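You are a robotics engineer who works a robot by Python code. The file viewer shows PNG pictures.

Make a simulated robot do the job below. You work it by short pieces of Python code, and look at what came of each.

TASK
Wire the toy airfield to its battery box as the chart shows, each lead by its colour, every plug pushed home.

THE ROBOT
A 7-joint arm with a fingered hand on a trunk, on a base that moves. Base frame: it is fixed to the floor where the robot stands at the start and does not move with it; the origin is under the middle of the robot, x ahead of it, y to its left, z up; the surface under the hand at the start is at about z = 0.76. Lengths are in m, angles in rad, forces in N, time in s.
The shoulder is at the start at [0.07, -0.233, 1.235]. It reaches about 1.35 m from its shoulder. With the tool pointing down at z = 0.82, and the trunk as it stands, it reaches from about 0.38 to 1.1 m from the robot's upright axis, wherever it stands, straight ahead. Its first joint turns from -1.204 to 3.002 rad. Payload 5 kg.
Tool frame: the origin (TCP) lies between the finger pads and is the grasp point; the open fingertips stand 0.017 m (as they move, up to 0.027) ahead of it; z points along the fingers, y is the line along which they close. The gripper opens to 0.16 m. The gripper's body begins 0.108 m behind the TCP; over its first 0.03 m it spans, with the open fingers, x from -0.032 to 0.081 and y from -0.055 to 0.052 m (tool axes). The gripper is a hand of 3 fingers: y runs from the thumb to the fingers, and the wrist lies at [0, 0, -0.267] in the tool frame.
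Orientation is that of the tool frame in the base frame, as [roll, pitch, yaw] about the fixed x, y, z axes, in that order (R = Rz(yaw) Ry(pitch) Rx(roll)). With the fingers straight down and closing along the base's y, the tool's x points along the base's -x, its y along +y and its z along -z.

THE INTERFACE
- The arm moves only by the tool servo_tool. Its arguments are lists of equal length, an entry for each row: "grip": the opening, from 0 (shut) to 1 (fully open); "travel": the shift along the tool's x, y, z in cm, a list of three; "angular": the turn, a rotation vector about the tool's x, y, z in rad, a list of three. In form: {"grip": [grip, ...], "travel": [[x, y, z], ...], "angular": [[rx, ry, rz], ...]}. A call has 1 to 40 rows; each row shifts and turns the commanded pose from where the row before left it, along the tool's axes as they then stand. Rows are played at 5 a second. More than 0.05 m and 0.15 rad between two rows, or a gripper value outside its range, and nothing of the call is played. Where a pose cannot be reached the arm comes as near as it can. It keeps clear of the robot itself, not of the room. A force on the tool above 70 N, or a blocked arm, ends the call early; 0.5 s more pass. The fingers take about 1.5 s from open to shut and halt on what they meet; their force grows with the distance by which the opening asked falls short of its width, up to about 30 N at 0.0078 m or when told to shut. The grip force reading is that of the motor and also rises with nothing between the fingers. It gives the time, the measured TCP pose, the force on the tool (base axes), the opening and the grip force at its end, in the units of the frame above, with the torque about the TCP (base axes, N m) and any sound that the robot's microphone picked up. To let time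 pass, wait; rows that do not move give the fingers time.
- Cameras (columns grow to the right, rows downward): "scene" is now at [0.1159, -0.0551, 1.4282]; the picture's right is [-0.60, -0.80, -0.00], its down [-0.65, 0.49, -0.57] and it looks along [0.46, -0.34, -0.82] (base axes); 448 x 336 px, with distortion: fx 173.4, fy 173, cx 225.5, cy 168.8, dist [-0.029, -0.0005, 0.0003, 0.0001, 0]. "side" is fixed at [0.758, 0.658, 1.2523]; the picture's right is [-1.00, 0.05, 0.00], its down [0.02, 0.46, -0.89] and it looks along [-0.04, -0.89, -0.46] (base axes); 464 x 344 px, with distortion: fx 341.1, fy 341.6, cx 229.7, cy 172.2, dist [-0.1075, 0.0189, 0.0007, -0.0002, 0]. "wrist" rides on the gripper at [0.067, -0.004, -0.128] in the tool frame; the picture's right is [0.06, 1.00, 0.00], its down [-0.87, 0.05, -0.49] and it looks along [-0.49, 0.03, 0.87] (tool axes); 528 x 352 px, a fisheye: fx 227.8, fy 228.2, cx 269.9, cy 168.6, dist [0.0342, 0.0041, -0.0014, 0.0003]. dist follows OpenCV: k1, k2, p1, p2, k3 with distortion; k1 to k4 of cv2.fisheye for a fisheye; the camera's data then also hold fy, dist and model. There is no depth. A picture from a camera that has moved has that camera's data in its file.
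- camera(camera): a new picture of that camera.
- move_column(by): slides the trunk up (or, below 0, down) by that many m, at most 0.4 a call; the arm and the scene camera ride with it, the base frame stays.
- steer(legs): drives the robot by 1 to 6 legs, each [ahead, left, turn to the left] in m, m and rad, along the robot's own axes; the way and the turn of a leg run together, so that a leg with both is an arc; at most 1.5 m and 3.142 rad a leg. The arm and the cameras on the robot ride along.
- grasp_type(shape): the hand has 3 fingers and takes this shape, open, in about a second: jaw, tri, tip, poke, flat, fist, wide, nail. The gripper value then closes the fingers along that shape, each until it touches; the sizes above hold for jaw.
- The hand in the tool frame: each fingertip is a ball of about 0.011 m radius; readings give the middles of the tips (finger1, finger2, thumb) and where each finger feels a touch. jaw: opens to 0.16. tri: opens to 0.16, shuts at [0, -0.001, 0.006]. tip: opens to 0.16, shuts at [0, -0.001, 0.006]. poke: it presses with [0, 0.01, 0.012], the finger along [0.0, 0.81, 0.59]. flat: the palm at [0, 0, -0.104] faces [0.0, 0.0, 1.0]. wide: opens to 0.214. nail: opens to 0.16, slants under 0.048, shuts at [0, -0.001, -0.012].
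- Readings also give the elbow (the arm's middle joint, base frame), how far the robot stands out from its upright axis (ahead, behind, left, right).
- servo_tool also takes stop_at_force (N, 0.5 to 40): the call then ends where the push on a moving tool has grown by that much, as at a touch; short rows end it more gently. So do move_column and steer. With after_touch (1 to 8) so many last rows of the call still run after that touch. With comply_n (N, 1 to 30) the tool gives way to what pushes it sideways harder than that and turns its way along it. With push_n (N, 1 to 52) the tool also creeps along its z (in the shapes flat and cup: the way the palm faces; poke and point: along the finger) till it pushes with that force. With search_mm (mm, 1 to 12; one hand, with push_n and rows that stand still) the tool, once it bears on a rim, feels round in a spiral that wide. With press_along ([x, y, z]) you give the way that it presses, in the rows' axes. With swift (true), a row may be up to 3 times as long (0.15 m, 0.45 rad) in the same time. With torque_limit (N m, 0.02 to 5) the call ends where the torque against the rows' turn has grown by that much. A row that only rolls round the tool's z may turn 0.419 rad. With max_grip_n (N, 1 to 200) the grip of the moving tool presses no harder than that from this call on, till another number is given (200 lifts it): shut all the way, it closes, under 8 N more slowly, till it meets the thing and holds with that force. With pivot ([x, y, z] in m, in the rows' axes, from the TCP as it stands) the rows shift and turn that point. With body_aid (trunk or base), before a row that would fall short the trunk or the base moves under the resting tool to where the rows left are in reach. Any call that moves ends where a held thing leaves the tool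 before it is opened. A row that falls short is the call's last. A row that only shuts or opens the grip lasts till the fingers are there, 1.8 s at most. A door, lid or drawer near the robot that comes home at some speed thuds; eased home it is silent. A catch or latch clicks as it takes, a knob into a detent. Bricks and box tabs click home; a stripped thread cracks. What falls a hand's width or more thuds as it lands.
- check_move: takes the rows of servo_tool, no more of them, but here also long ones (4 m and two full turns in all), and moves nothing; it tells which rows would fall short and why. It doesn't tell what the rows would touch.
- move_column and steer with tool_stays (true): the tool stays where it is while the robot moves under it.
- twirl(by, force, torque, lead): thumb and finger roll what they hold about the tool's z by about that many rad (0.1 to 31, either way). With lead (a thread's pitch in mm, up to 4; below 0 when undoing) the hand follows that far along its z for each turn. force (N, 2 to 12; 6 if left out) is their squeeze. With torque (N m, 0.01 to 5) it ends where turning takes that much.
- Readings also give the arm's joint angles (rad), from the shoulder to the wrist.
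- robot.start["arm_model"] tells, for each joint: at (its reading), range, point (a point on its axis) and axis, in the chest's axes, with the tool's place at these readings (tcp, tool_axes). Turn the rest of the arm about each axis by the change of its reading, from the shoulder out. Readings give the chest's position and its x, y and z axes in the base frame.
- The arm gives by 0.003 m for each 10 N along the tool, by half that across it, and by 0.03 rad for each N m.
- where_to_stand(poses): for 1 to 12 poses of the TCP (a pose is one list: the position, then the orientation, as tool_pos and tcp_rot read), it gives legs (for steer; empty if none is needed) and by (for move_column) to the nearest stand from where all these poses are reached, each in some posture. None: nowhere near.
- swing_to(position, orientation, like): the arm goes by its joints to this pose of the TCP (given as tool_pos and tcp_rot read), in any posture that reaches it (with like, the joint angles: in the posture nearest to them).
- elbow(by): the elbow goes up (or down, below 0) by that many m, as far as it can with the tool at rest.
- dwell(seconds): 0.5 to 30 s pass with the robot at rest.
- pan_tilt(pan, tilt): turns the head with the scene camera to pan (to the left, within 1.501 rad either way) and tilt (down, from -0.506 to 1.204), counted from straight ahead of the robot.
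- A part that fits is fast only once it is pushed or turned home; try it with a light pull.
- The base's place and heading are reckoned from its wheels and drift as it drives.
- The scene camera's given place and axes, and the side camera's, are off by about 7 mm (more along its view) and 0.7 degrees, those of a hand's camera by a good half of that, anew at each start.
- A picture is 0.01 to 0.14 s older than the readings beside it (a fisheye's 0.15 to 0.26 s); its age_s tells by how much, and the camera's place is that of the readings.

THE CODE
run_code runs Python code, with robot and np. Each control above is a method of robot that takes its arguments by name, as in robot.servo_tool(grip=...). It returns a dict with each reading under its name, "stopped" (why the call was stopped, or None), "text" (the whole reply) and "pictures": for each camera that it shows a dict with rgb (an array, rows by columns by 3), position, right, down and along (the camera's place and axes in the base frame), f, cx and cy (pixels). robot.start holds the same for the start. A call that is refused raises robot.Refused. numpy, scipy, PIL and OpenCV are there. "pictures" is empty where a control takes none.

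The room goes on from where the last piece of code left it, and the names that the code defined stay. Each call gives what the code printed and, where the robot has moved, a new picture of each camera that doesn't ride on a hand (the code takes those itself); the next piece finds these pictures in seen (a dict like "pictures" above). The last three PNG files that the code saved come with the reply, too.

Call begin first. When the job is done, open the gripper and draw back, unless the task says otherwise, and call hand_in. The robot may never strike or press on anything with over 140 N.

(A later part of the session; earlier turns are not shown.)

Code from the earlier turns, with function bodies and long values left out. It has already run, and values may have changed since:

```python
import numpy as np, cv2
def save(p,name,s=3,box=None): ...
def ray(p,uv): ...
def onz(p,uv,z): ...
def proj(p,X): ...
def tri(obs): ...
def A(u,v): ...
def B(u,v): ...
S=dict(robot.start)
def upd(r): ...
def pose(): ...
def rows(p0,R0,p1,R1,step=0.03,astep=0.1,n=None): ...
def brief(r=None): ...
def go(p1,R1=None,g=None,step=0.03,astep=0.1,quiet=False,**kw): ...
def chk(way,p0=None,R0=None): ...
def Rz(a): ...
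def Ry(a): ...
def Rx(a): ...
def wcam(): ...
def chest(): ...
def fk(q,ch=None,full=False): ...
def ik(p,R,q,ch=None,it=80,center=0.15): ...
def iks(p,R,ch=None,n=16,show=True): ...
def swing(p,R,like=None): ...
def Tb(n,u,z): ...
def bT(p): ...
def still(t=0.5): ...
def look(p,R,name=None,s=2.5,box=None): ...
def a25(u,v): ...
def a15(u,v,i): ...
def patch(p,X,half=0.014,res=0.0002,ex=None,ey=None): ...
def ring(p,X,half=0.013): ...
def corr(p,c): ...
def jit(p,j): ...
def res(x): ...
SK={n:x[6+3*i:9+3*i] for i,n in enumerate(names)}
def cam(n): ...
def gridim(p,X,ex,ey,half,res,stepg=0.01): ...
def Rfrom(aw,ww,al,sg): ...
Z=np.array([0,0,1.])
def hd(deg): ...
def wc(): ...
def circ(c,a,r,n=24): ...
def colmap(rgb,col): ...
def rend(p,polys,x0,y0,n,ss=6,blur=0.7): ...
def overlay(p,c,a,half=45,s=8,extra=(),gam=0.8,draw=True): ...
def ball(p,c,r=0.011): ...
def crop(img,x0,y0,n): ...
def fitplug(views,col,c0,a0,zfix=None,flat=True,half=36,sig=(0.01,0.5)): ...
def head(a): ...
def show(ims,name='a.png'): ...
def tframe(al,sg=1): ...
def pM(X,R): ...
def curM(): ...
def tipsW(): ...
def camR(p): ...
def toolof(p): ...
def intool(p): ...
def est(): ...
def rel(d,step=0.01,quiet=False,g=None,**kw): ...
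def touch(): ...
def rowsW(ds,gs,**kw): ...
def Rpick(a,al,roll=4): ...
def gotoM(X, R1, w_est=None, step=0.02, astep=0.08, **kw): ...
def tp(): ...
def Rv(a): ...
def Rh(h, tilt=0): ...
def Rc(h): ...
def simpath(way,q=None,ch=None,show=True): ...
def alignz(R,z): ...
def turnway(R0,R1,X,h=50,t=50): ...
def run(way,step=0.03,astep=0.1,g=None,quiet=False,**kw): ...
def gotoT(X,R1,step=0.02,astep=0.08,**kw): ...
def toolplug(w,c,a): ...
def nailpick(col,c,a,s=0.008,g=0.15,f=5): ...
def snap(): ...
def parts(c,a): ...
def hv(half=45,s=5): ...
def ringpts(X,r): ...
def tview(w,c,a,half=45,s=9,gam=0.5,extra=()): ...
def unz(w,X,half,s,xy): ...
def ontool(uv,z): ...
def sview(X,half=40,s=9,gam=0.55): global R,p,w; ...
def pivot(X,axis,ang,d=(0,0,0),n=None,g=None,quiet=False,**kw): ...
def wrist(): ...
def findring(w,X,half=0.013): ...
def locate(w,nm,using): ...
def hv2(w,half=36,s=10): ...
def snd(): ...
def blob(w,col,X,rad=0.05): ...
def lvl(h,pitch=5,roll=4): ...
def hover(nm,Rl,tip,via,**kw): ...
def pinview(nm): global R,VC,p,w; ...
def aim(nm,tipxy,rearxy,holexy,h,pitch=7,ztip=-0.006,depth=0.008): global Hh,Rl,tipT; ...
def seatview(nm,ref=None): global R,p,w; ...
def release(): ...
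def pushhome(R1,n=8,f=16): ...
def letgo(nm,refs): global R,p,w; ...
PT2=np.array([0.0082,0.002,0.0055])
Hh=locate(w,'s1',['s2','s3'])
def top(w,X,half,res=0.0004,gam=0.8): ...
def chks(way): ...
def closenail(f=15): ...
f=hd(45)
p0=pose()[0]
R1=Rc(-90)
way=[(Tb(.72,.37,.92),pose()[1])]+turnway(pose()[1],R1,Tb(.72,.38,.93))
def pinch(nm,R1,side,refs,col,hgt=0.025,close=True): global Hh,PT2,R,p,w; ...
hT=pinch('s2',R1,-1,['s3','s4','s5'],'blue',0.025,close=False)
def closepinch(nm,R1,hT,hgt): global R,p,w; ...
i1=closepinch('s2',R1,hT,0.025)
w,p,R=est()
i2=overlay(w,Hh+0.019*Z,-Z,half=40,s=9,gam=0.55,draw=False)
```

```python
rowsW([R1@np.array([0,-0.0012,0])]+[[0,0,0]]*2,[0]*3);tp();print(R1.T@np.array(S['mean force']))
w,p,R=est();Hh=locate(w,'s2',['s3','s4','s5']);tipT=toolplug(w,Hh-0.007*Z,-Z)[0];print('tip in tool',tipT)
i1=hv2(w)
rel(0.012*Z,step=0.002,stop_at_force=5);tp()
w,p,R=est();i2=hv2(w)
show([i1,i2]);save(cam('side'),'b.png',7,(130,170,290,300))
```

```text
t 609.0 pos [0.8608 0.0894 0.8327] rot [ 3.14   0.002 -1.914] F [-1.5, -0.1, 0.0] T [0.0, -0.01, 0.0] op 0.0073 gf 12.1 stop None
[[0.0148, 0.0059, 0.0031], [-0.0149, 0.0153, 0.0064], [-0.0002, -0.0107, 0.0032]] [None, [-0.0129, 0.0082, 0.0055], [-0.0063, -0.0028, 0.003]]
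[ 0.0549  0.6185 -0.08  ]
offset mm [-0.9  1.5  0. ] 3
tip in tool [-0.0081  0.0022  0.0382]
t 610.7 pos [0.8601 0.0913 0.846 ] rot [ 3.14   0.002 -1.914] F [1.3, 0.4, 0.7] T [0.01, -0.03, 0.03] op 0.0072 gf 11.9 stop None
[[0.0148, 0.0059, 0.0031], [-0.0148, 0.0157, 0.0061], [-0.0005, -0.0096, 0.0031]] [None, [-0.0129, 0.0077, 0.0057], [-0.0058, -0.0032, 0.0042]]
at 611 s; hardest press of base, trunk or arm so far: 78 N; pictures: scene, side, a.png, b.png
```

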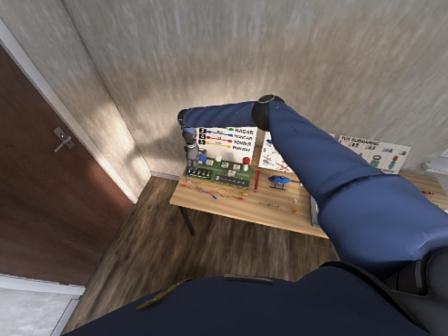

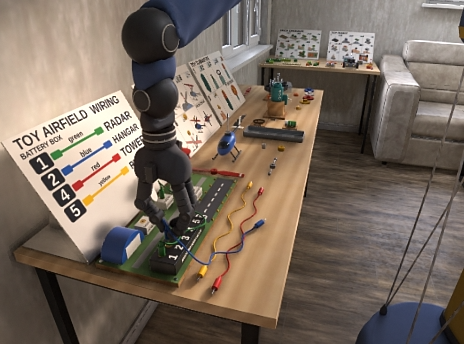

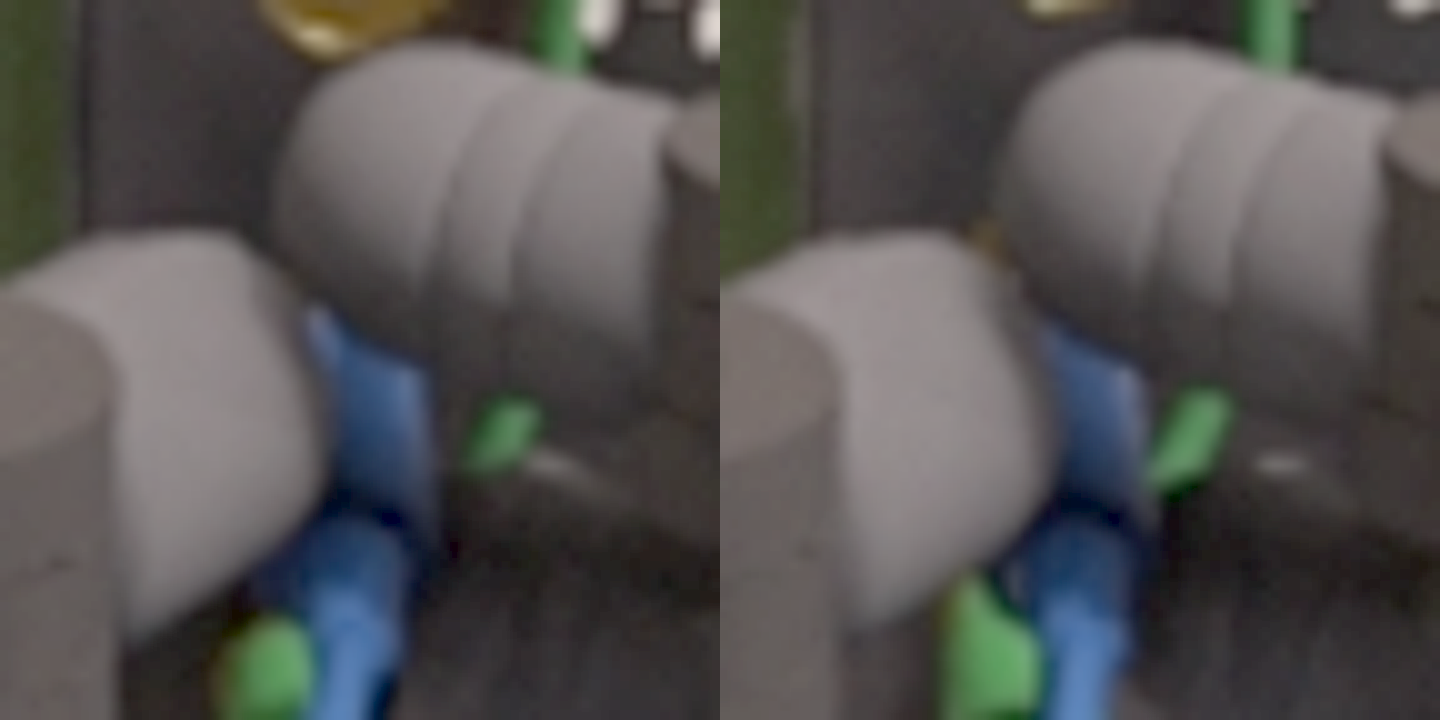

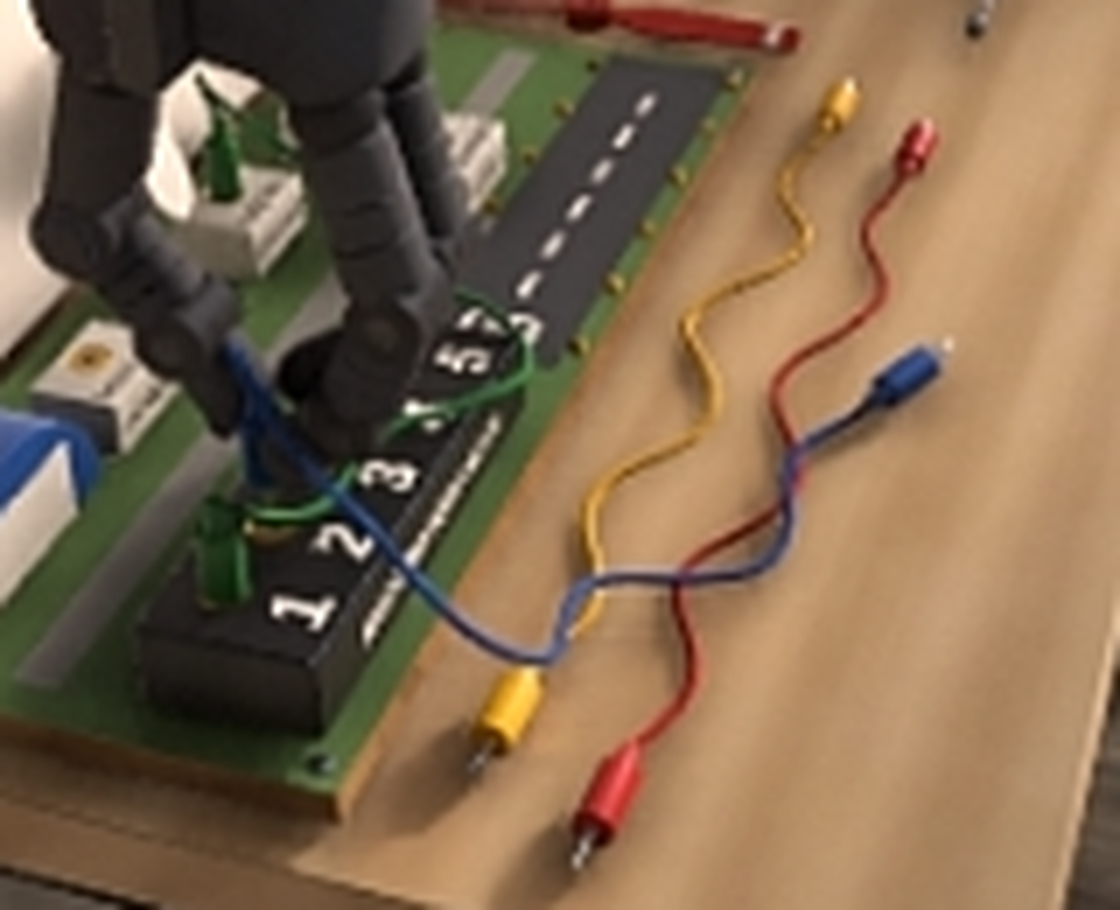

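```python
sd=cam('side')
P0=bT(onz(sd,(88,263),0.76));print(P0, bT(onz(sd,(172,177),0.76)))
def onu(p,uv,u):
    A=bT(onz(p,uv,0.76));B=bT(p['position']);t=(u-B[1])/(A[1]-B[1]);return B+t*(A-B)
print(onu(sd,(1,140),P0[1]))
save(sd,'b.png',4,(0,80,240,300))
```

```text
[0.9341 0.453  0.76  ] [0.933  0.0465 0.76  ]
[1.0794 0.453  1.0231]
at 611 s; hardest press of base, trunk or arm so far: 78 N; pictures: b.png
```

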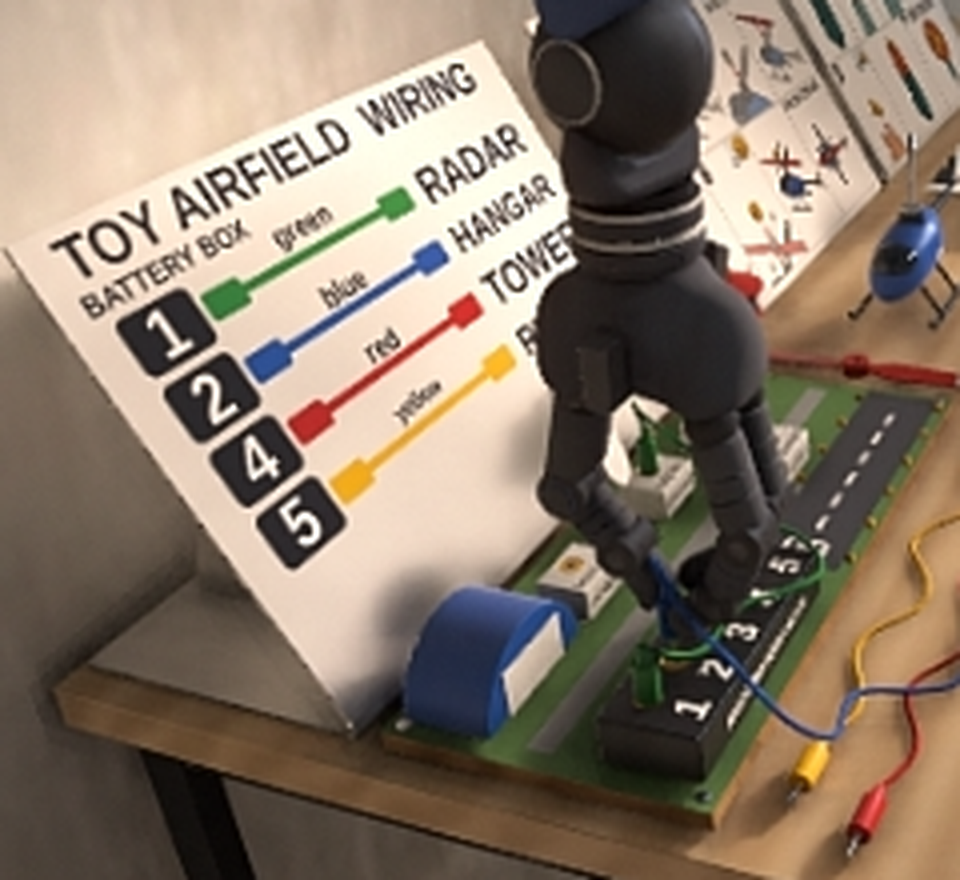

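```python
tipT=np.array([-0.0085,0.0015,0.0382])
way=[(Tb(.778,.386,.83)-R1@tipT,R1),(Tb(.79,.335,.832)-R1@tipT,R1),(SK['hangar']+0.032*Z-R1@tipT,R1),(SK['hangar']+0.012*Z-R1@tipT,R1)]
print(chks(way))
run(way,step=0.012);still();tp()
w,p,R=est();save(w,'b.png',2)
for nm_ in SK:
    try:
        X,s=findring(w,SK[nm_]);print(nm_,np.round(bT(X-SK[nm_])*1000,1),round(s,2))
    except Exception as e: print(nm_,'err')
show([hv2(w)]);save(cam('side'),'c.png',7,(130,170,290,300))
```

```text
(4, 'every row is in reach')
t 614.5 pos [ 0.9349 -0.0114  0.842 ] rot [ 3.139  0.002 -1.922] F [0.0, -0.6, -0.7] T [-0.01, 0.0, -0.02] op 0.0072 gf 11.4 stop None
[1.361, 0.089, -1.934, 0.838, -1.143, 0.087, -0.412] [ 0.66 -0.02  1.38]
[[0.0148, 0.0059, 0.0031], [-0.0148, 0.0157, 0.0061], [-0.0005, -0.0096, 0.0031]] [None, [-0.0123, 0.008, 0.0046], [-0.0061, -0.0031, 0.0042]]
s1 [3. 4. 0.] 0.33
s2 [-3.8  1.8  0. ] 0.4
s3 [ 1.4 -3.2  0. ] 0.17
s4 [-0.2 -2.8  0. ] 0.56
s5 [-0.6 -0.4  0. ] 0.88
hangar [ 0.4 -4.   0. ] 0.28
radar [2.8 1.8 0. ] 0.17
tower [4. 4. 0.] 0.0
runway [4. 4. 0.] 0.0
at 615 s; hardest press of base, trunk or arm so far: 78 N; pictures: scene, side, b.png, a.png, c.png
```

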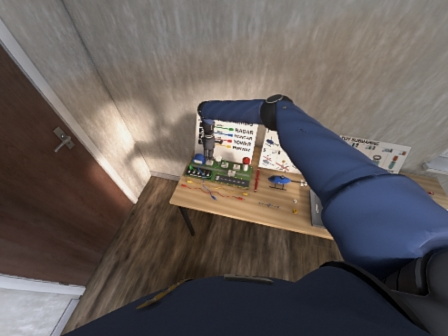

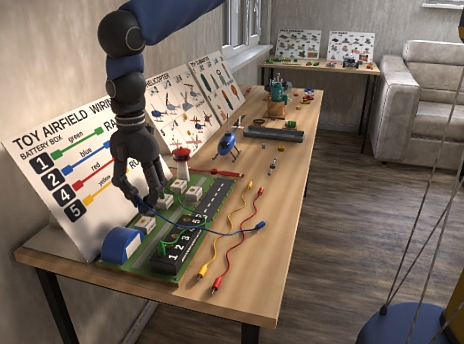

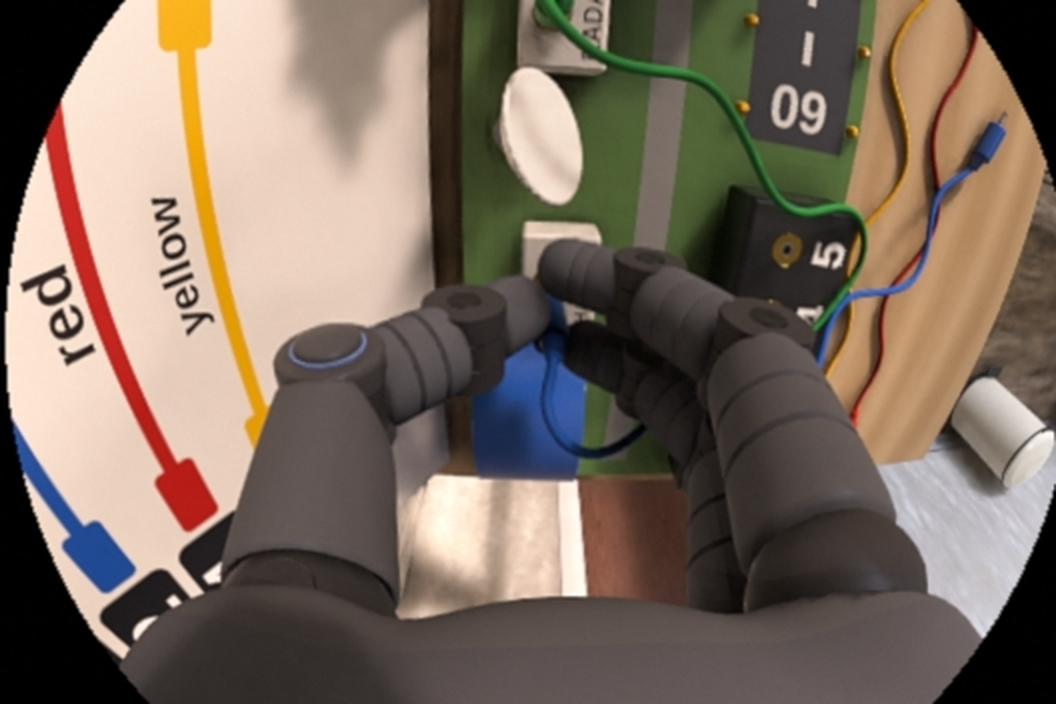

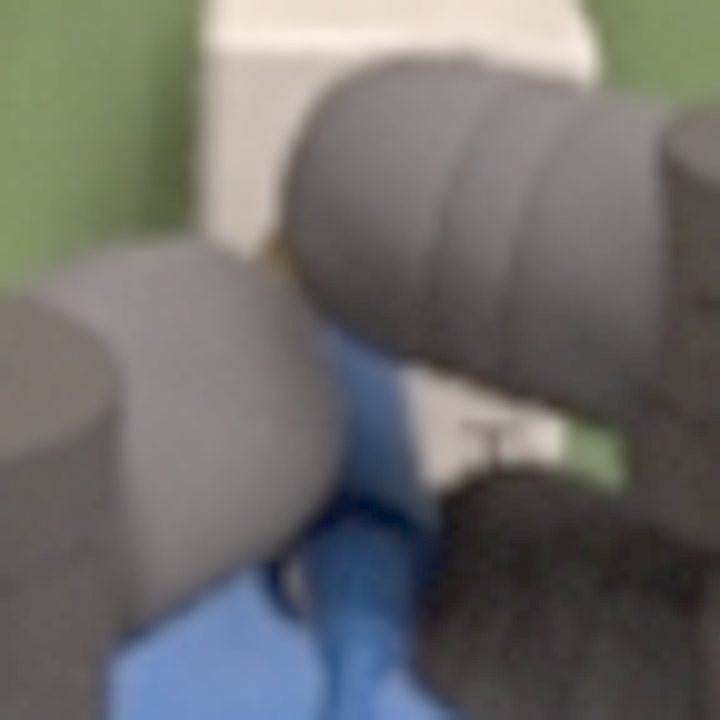

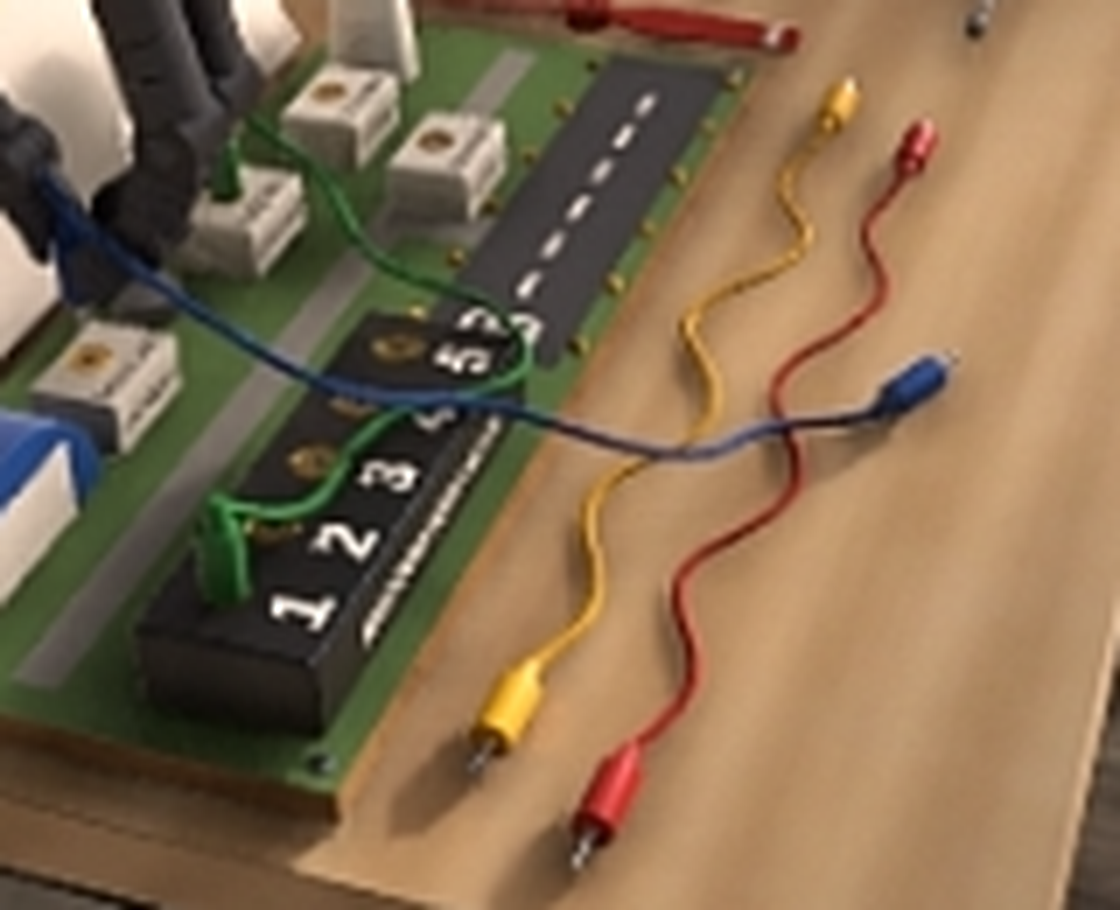

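```python
rel(-0.012*hd(0)+0.012*hd(90)+0.004*Z,quiet=True);still()
w,p,R=est();X,s=findring(w,SK['hangar']);X5,s5_=findring(w,SK['s5']);print(bT(X-SK['hangar'])*1000,s,bT(X5-SK['s5'])*1000,s5_)
i1=hv2(w);pw,Rw=toolof(w);Hh=X;print('tip-hole',bT(pw+Rw@tipT-Hh)*1000)
d=Hh+0.004*Z-(pw+Rw@tipT)
rel(d,step=0.006,quiet=True);still()
w,p,R=est();pw,Rw=toolof(w);X5b,s5_=findring(w,SK['s5']);print(bT(X5b-X5)*1000,s5_);print('tip-hole',bT(pw+Rw@tipT-Hh)*1000)
show([i1,hv2(w)]);save(cam('side'),'c.png',12,(110,190,180,250))
```

```text
[-0.8  0.8  0. ] 0.93829083 [-0.6  0.4  0. ] 0.89225626
tip-hole [-8.7462 10.988  15.0753]
[-1.6 -0.4  0. ] 0.8850998
tip-hole [-1.9235  0.5852  3.6527]
at 618 s; hardest press of base, trunk or arm so far: 78 N; pictures: scene, side, a.png, c.png
```

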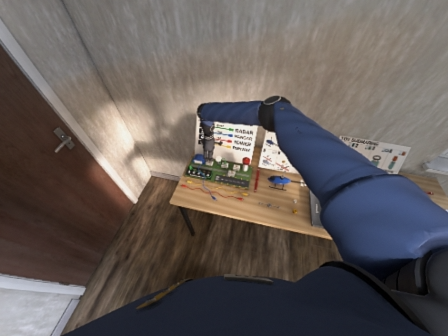

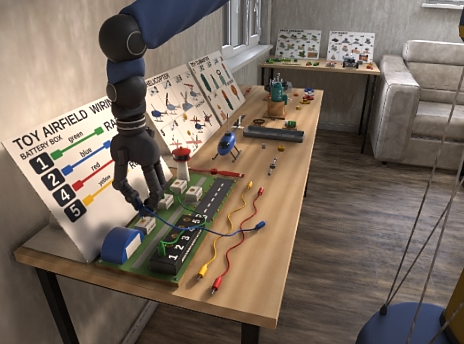

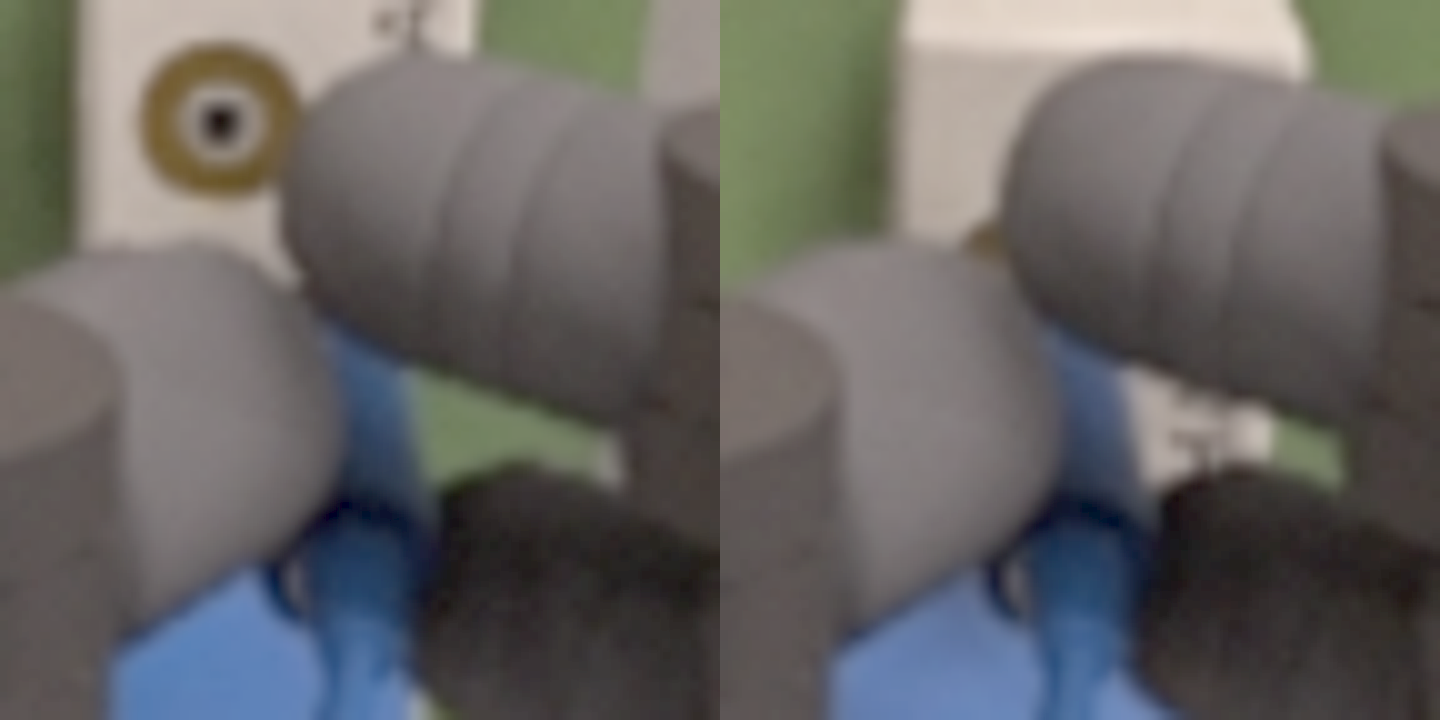

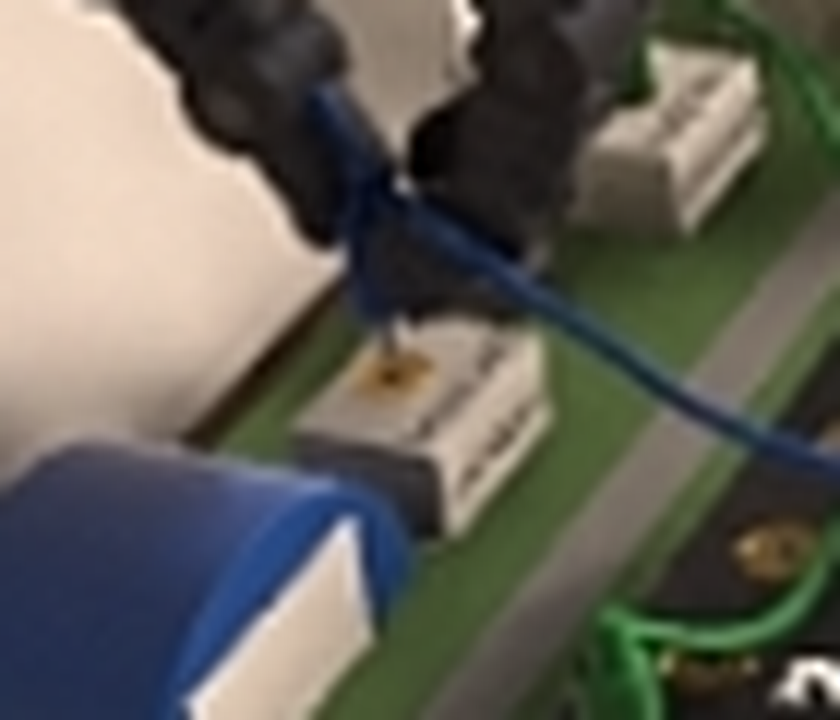

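```python
z0=pose()[0][2]
rel(-0.013*Z+0.0002*hd(0)-0.0005*hd(90),step=0.0012,stop_at_force=3);tp();print('down',(z0-pose()[0][2])*1000)
still();print(R1.T@np.array(S['mean force']))
w,p,R=est();show([hv2(w)]);save(cam('side'),'c.png',12,(110,190,180,250))
```

```text
t 620.2 pos [ 0.9328 -0.0096  0.8273] rot [ 3.137  0.003 -1.924] F [-0.7, 0.5, -0.6] T [0.01, -0.02, 0.01] op 0.0063 gf 12.0 stop stopped in row 10: the force on the tool changed by as much as was asked; the commanded pose now lies on the row's line, as far along as the tool got
[[0.0148, 0.0059, 0.0031], [-0.0155, 0.0152, 0.0058], [-0.0005, -0.0096, 0.0031]] [None, [-0.013, 0.0081, 0.0059], [-0.0057, -0.0036, 0.0048]]
down 7.499999999999951
[-0.0539 -0.3528  0.13  ]
at 621 s; hardest press of base, trunk or arm so far: 78 N; pictures: scene, side, a.png, c.png
```

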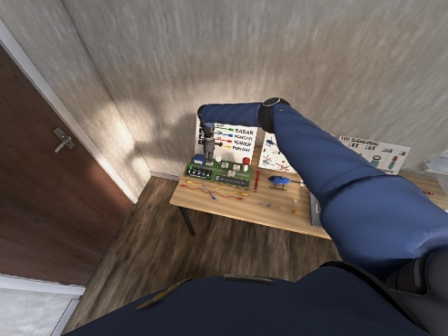

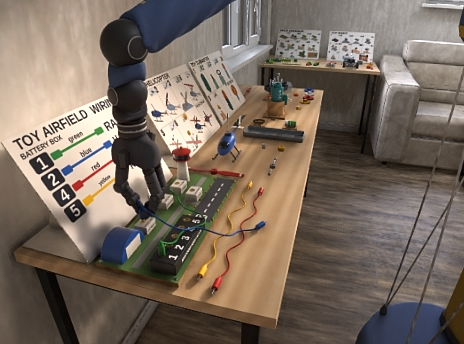

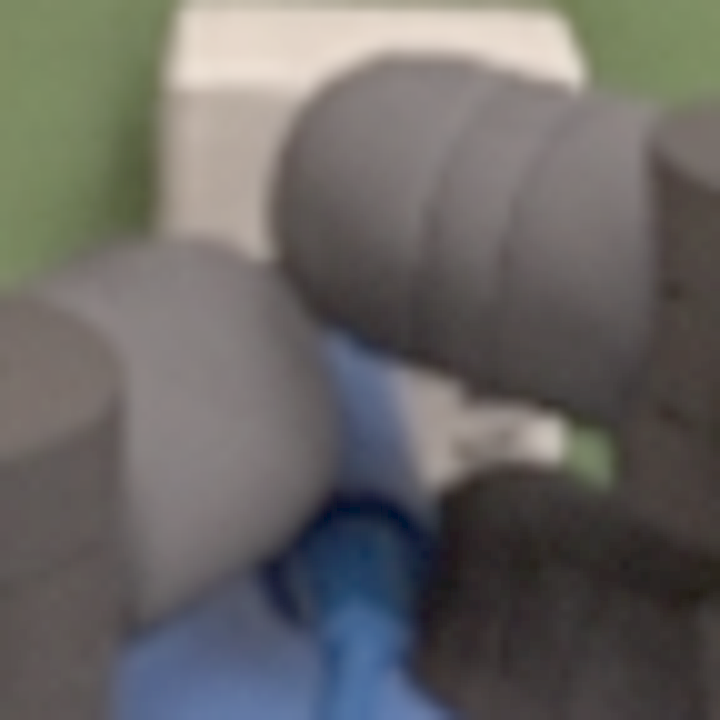

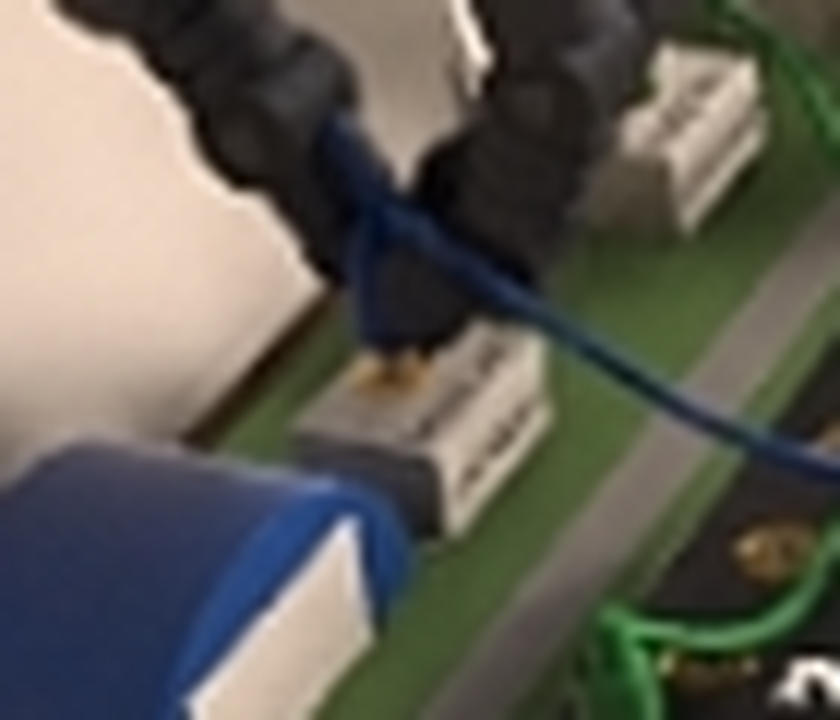

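```python
ok=pushhome(R1,n=8,f=22);print(ok);tp()
w,p,R=est();show([hv2(w)]);save(cam('side'),'c.png',12,(110,190,180,250))
```

```text
t 621.6 pos [ 0.9332 -0.0106  0.8275] rot [ 3.139  0.005 -1.923] F [-0.5, 1.0, 3.8] T [0.06, 0.01, 0.04] op 0.0047 gf 21.9 stop None
   [-0.3834  0.5546 -3.03  ] [] [None, [-0.012, 0.0092, 0.0064], [-0.0038, -0.0023, 0.002]]
t 622.5 pos [ 0.9339 -0.0097  0.8268] rot [ 3.139  0.005 -1.923] F [0.9, 1.1, 5.8] T [0.11, 0.0, 0.0] op 0.0047 gf 22.1 stop None
   [-0.5016 -0.1793 -5.71  ] [] [None, [-0.0116, 0.0087, 0.006], [-0.0035, -0.0017, 0.003]]
t 623.4 pos [ 0.9333 -0.0087  0.8255] rot [ 3.139  0.004 -1.924] F [1.0, -1.3, 6.9] T [0.03, -0.02, 0.01] op 0.0047 gf 22.2 stop None
   [ 0.3987 -0.8049 -5.98  ] [] [None, [-0.0123, 0.0085, 0.0046], [-0.0045, -0.0024, 0.0018]]
t 624.3 pos [ 0.9312 -0.0102  0.8238] rot [ 3.138  0.009 -1.924] F [1.5, -1.3, 9.7] T [0.13, 0.02, 0.01] op 0.0048 gf 21.7 stop None
   [ 0.3976 -1.6559 -9.87  ] [] [None, [-0.0124, 0.0085, 0.0041], [-0.0047, -0.0026, 0.0033]]
t 625.2 pos [ 0.9348 -0.0101  0.8243] rot [ 3.136  0.009 -1.924] F [-1.3, -1.0, 12.0] T [0.17, 0.03, 0.0] op 0.005 gf 22.3 stop None
   [  0.4539   0.6329 -12.84  ] [] [None, [-0.0115, 0.0098, 0.0066], [-0.003, -0.0011, 0.0025]]
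t 626.1 pos [ 0.9333 -0.0099  0.8208] rot [ 3.138  0.01  -1.924] F [-0.4, -0.5, 14.0] T [0.16, 0.03, 0.01] op 0.0051 gf 22.3 stop None
   [  0.9715   0.2424 -13.69  ] [] [None, [-0.012, 0.0098, 0.0045], [-0.0038, -0.002, 0.0026]]
t 627.0 pos [ 0.9339 -0.0111  0.8218] rot [ 3.138  0.01  -1.924] F [0.1, 0.2, 15.5] T [0.23, 0.02, -0.01] op 0.0052 gf 21.5 stop None
   [  1.0302  -0.5027 -15.75  ] [] [None, [-0.013, 0.0089, 0.0045], [-0.0038, -0.0018, 0.0031]]
t 627.9 pos [ 0.934  -0.0103  0.8189] rot [ 3.138  0.01  -1.924] F [0.3, -0.8, 16.8] T [0.23, 0.04, 0.01] op 0.0052 gf 22.2 stop None
   [  0.3372  -0.857  -16.17  ] [] [None, [-0.0122, 0.0103, 0.0057], [-0.0042, -0.0016, 0.0027]]
False
[[0.0146, 0.0034, 0.0016], [-0.0152, 0.0145, 0.0058], [0.0, -0.0094, 0.0022]] [None, [-0.0122, 0.0103, 0.0057], [-0.0042, -0.0016, 0.0027]]
at 628 s; hardest press of base, trunk or arm so far: 78 N; pictures: scene, side, a.png, c.png
```

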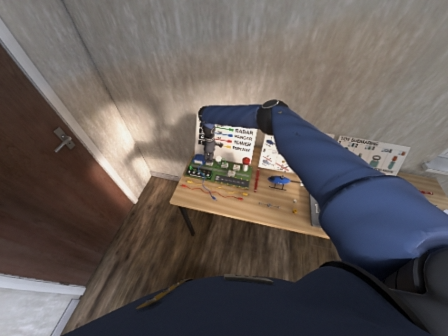

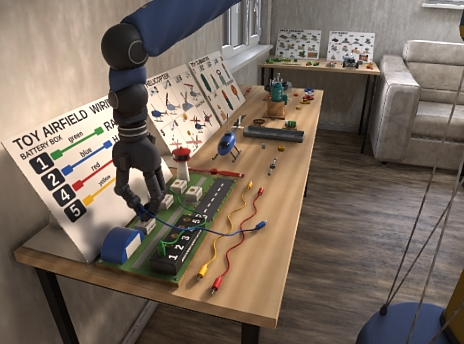

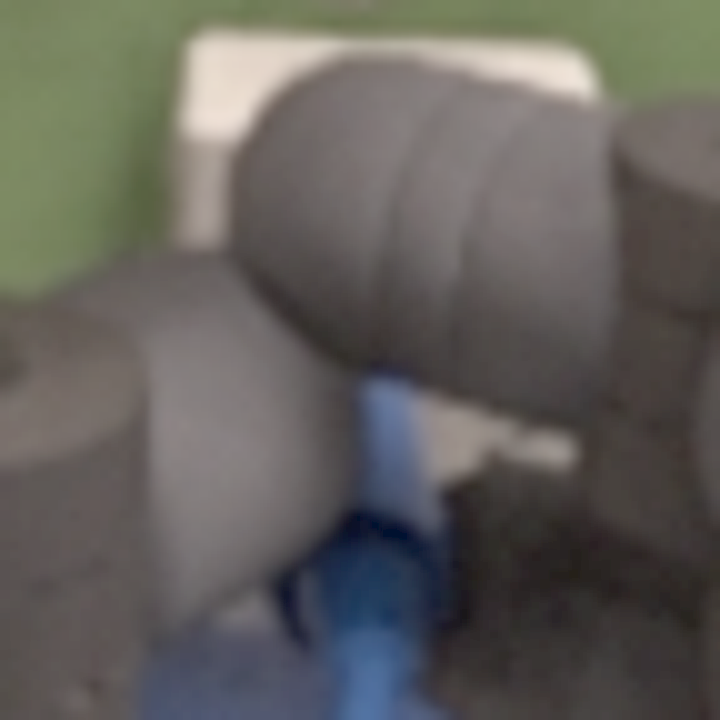

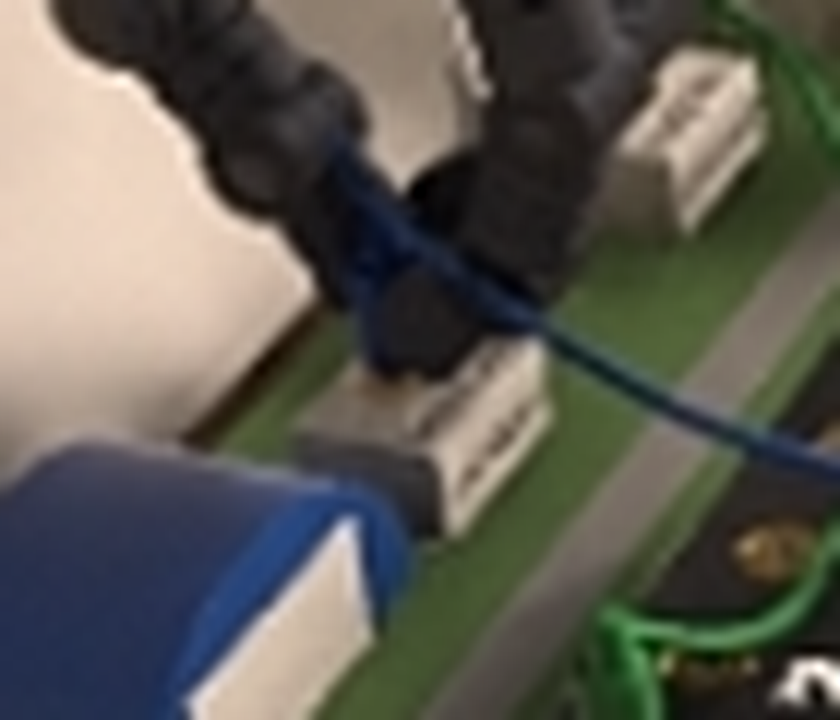

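```python
ok=pushhome(R1,n=3,f=24);print(ok);tp()
w,p,R=est();print(bT(p));show([hv2(w)]);save(cam('side'),'c.png',12,(110,190,180,250))
```

```text
t 628.8 pos [ 0.9336 -0.0113  0.8154] rot [ 3.138  0.01  -1.924] F [1.2, -0.7, 14.9] T [0.17, 0.02, 0.0] op 0.0048 gf 24.1 stop None
   [  0.7644  -0.8529 -14.15  ] ['heard: snap'] [None, [-0.0116, 0.009, 0.0062], [-0.0035, -0.0014, 0.0033]]
t 629.7 pos [ 0.9341 -0.0113  0.8152] rot [ 3.136  0.01  -1.924] F [-2.0, -1.2, 15.3] T [0.26, 0.04, 0.08] op 0.0048 gf 23.7 stop None
   [  1.3486   1.5417 -16.96  ] []
True
[[0.0155, 0.0022, 0.0021], [-0.0152, 0.0145, 0.0058], [0.0, -0.0094, 0.0022]] [None, [-0.0122, 0.0081, 0.006], [-0.0041, -0.0019, 0.003]]
[0.8826 0.3094 0.816 ]
at 630 s; hardest press of base, trunk or arm so far: 78 N; pictures: scene, side, a.png, c.png
```

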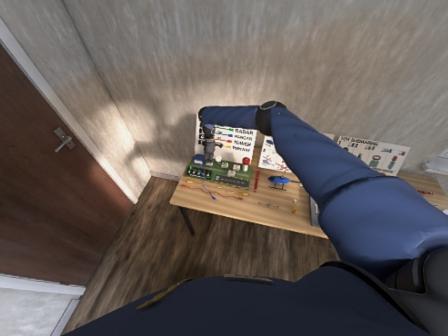

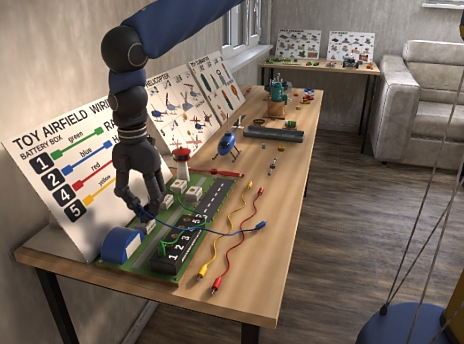

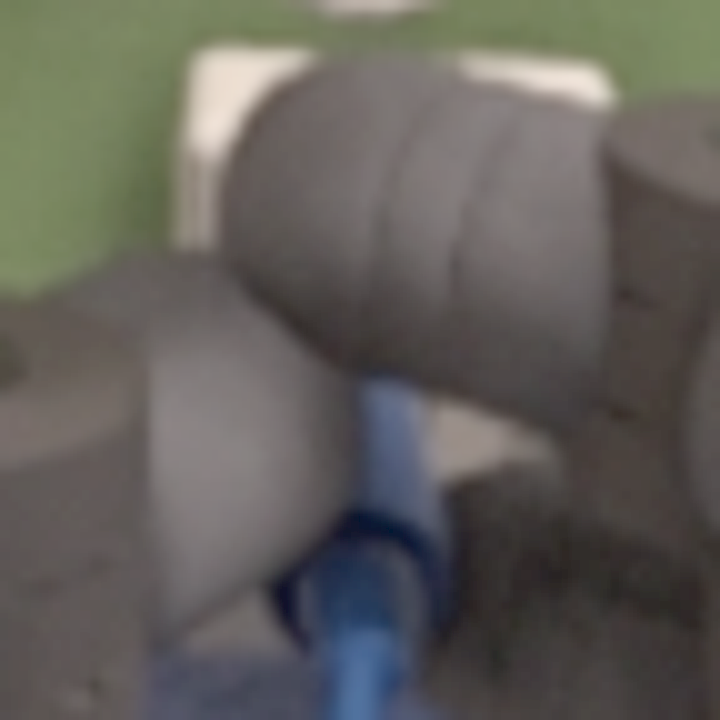

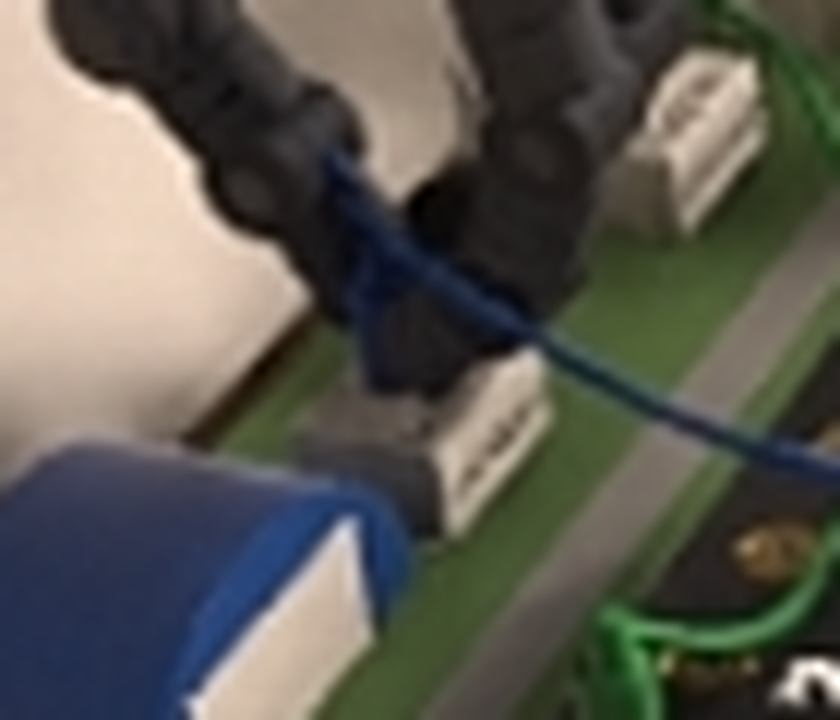

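```python
rowsW([0.001*Z]*3+[[0,0,0]],[0]*4);print(S['wrist_force'])
letgo('hangar',['s5'])
rel(0.08*Z,step=0.012,stop_at_force=4)
save(cam('side'),'c.png',7,(110,170,290,300));save(cam('wrist'),'b.png',2)
```

```text
t 630.6 pos [ 0.9337 -0.0113  0.8157] rot [ 3.138  0.009 -1.924] F [0.6, -0.7, 10.3] T [0.17, 0.02, 0.01] op 0.0045 gf 24.5 stop None
[0.6, -0.7, 10.3]
t 632.7 pos [ 0.9341 -0.0112  0.8141] rot [ 3.137  0.001 -1.924] F [-0.5, -1.7, 0.0] T [0.01, 0.04, 0.0] op 0.0268 gf 0.0 stop None
[[0.0147, 0.0229, 0.0059], [-0.0148, 0.0238, 0.0075], [-0.0004, -0.0252, 0.0052]] no touch
[]
offset mm [ 0.8 -0.4  0. ] 1
t 637.0 pos [ 0.931  -0.0118  0.8944] rot [ 3.137  0.001 -1.924] F [0.0, -0.2, -0.8] T [-0.02, 0.01, 0.02] op 0.0274 gf 0.1 stop None
at 637 s; hardest press of base, trunk or arm so far: 78 N; pictures: scene, side, a.png, c.png, b.png
```

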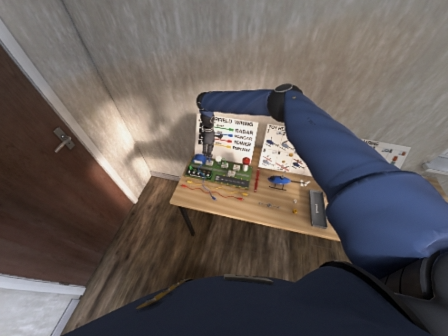

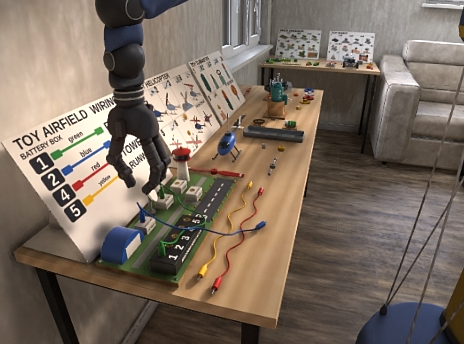

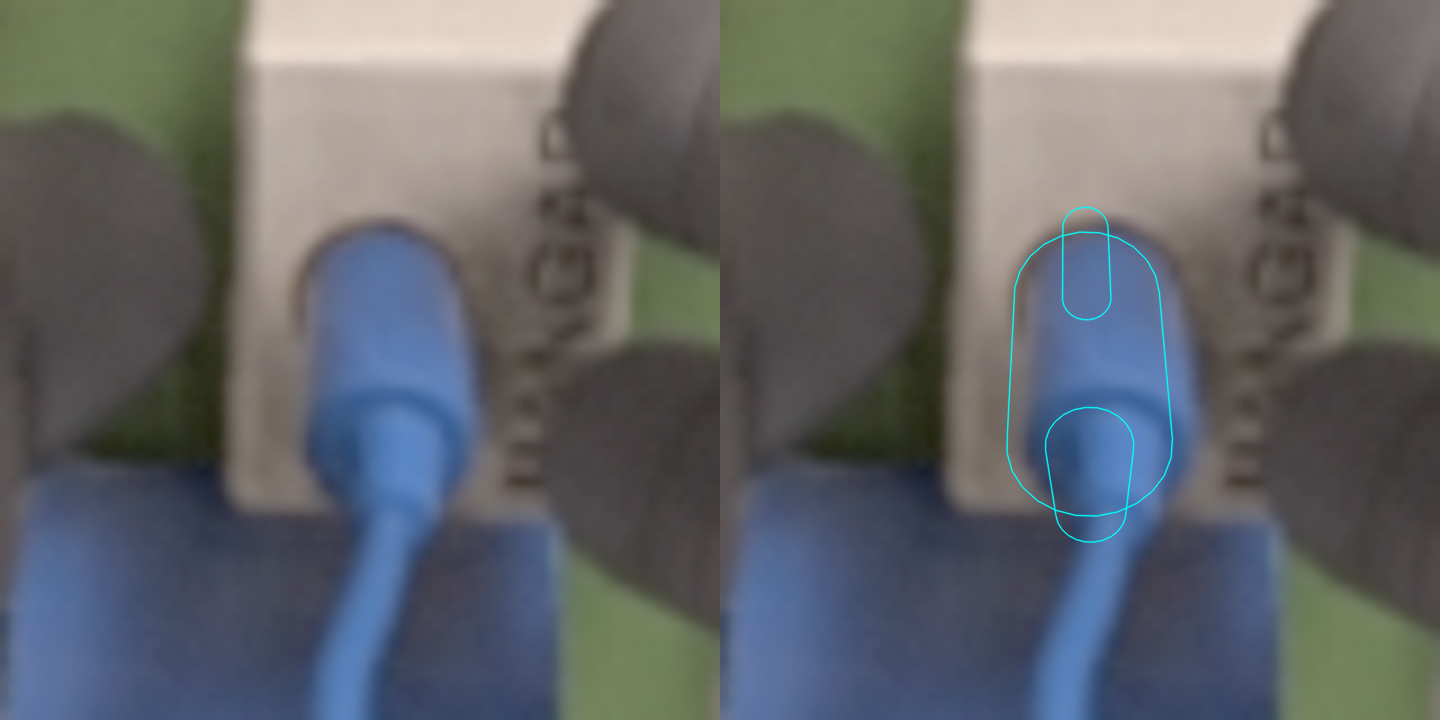

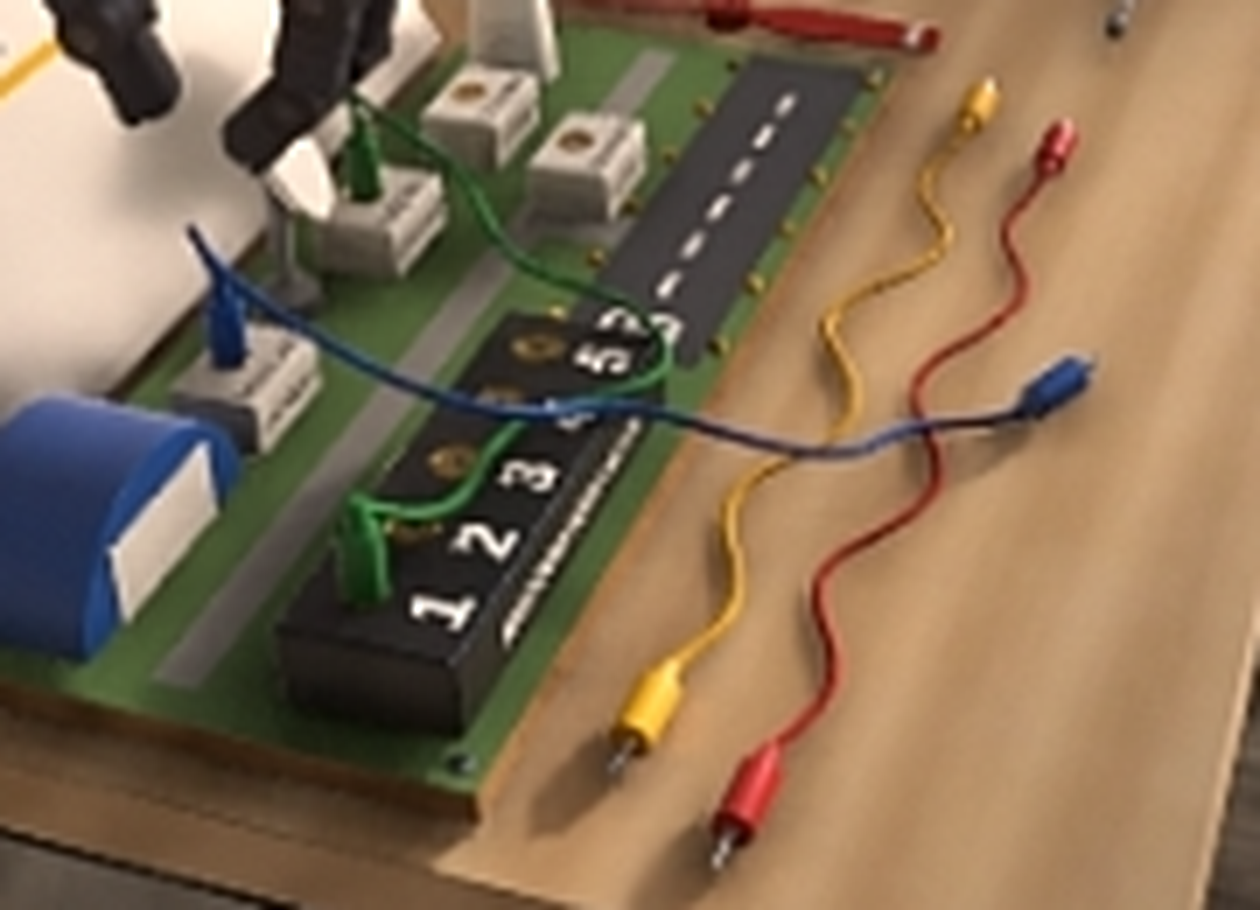

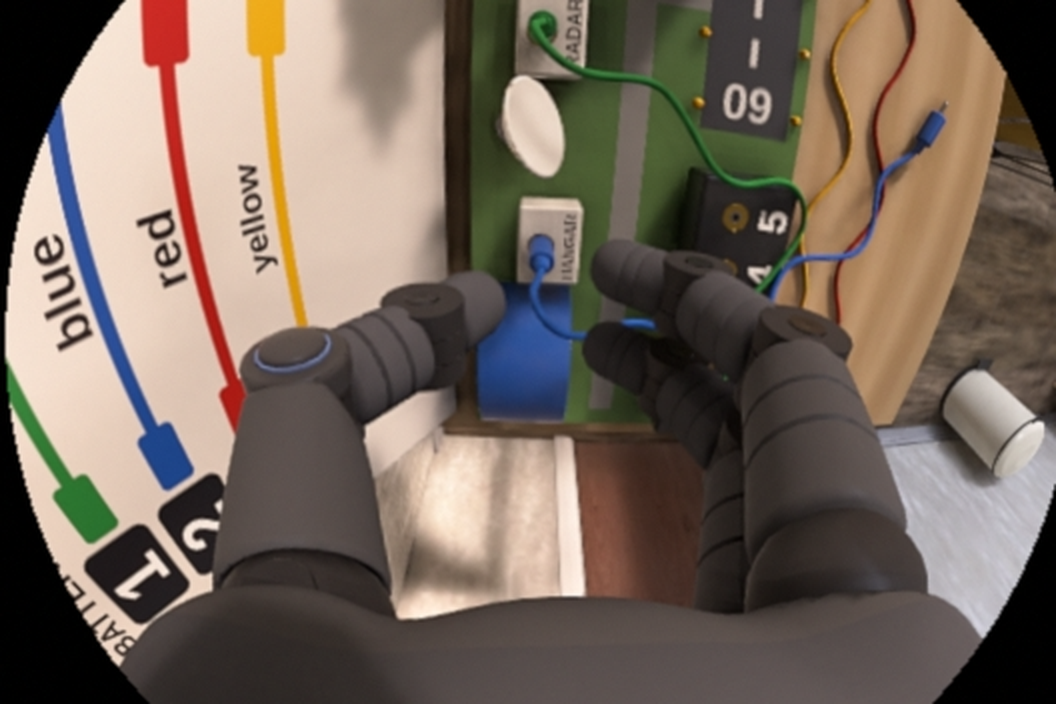

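```python
go(Tb(.80,.30,.93),quiet=True);go(Tb(.63,.24,.93),quiet=True);still()
w,p,R=est();c2,a2=blob(w,'blue',Tb(.62,.19,.766),rad=0.035);c2,a2=fitplug([w],'blue',c2,a2,zfix=0.766);print(bT(c2),head(a2))
show([overlay(w,c2,a2,half=40,s=9,gam=0.7)])
save(w,'b.png',2)
```

```text
[0.6212 0.2134 0.766 ] -117.05549691650994
at 640 s; hardest press of base, trunk or arm so far: 78 N; pictures: scene, side, a.png, b.png
```

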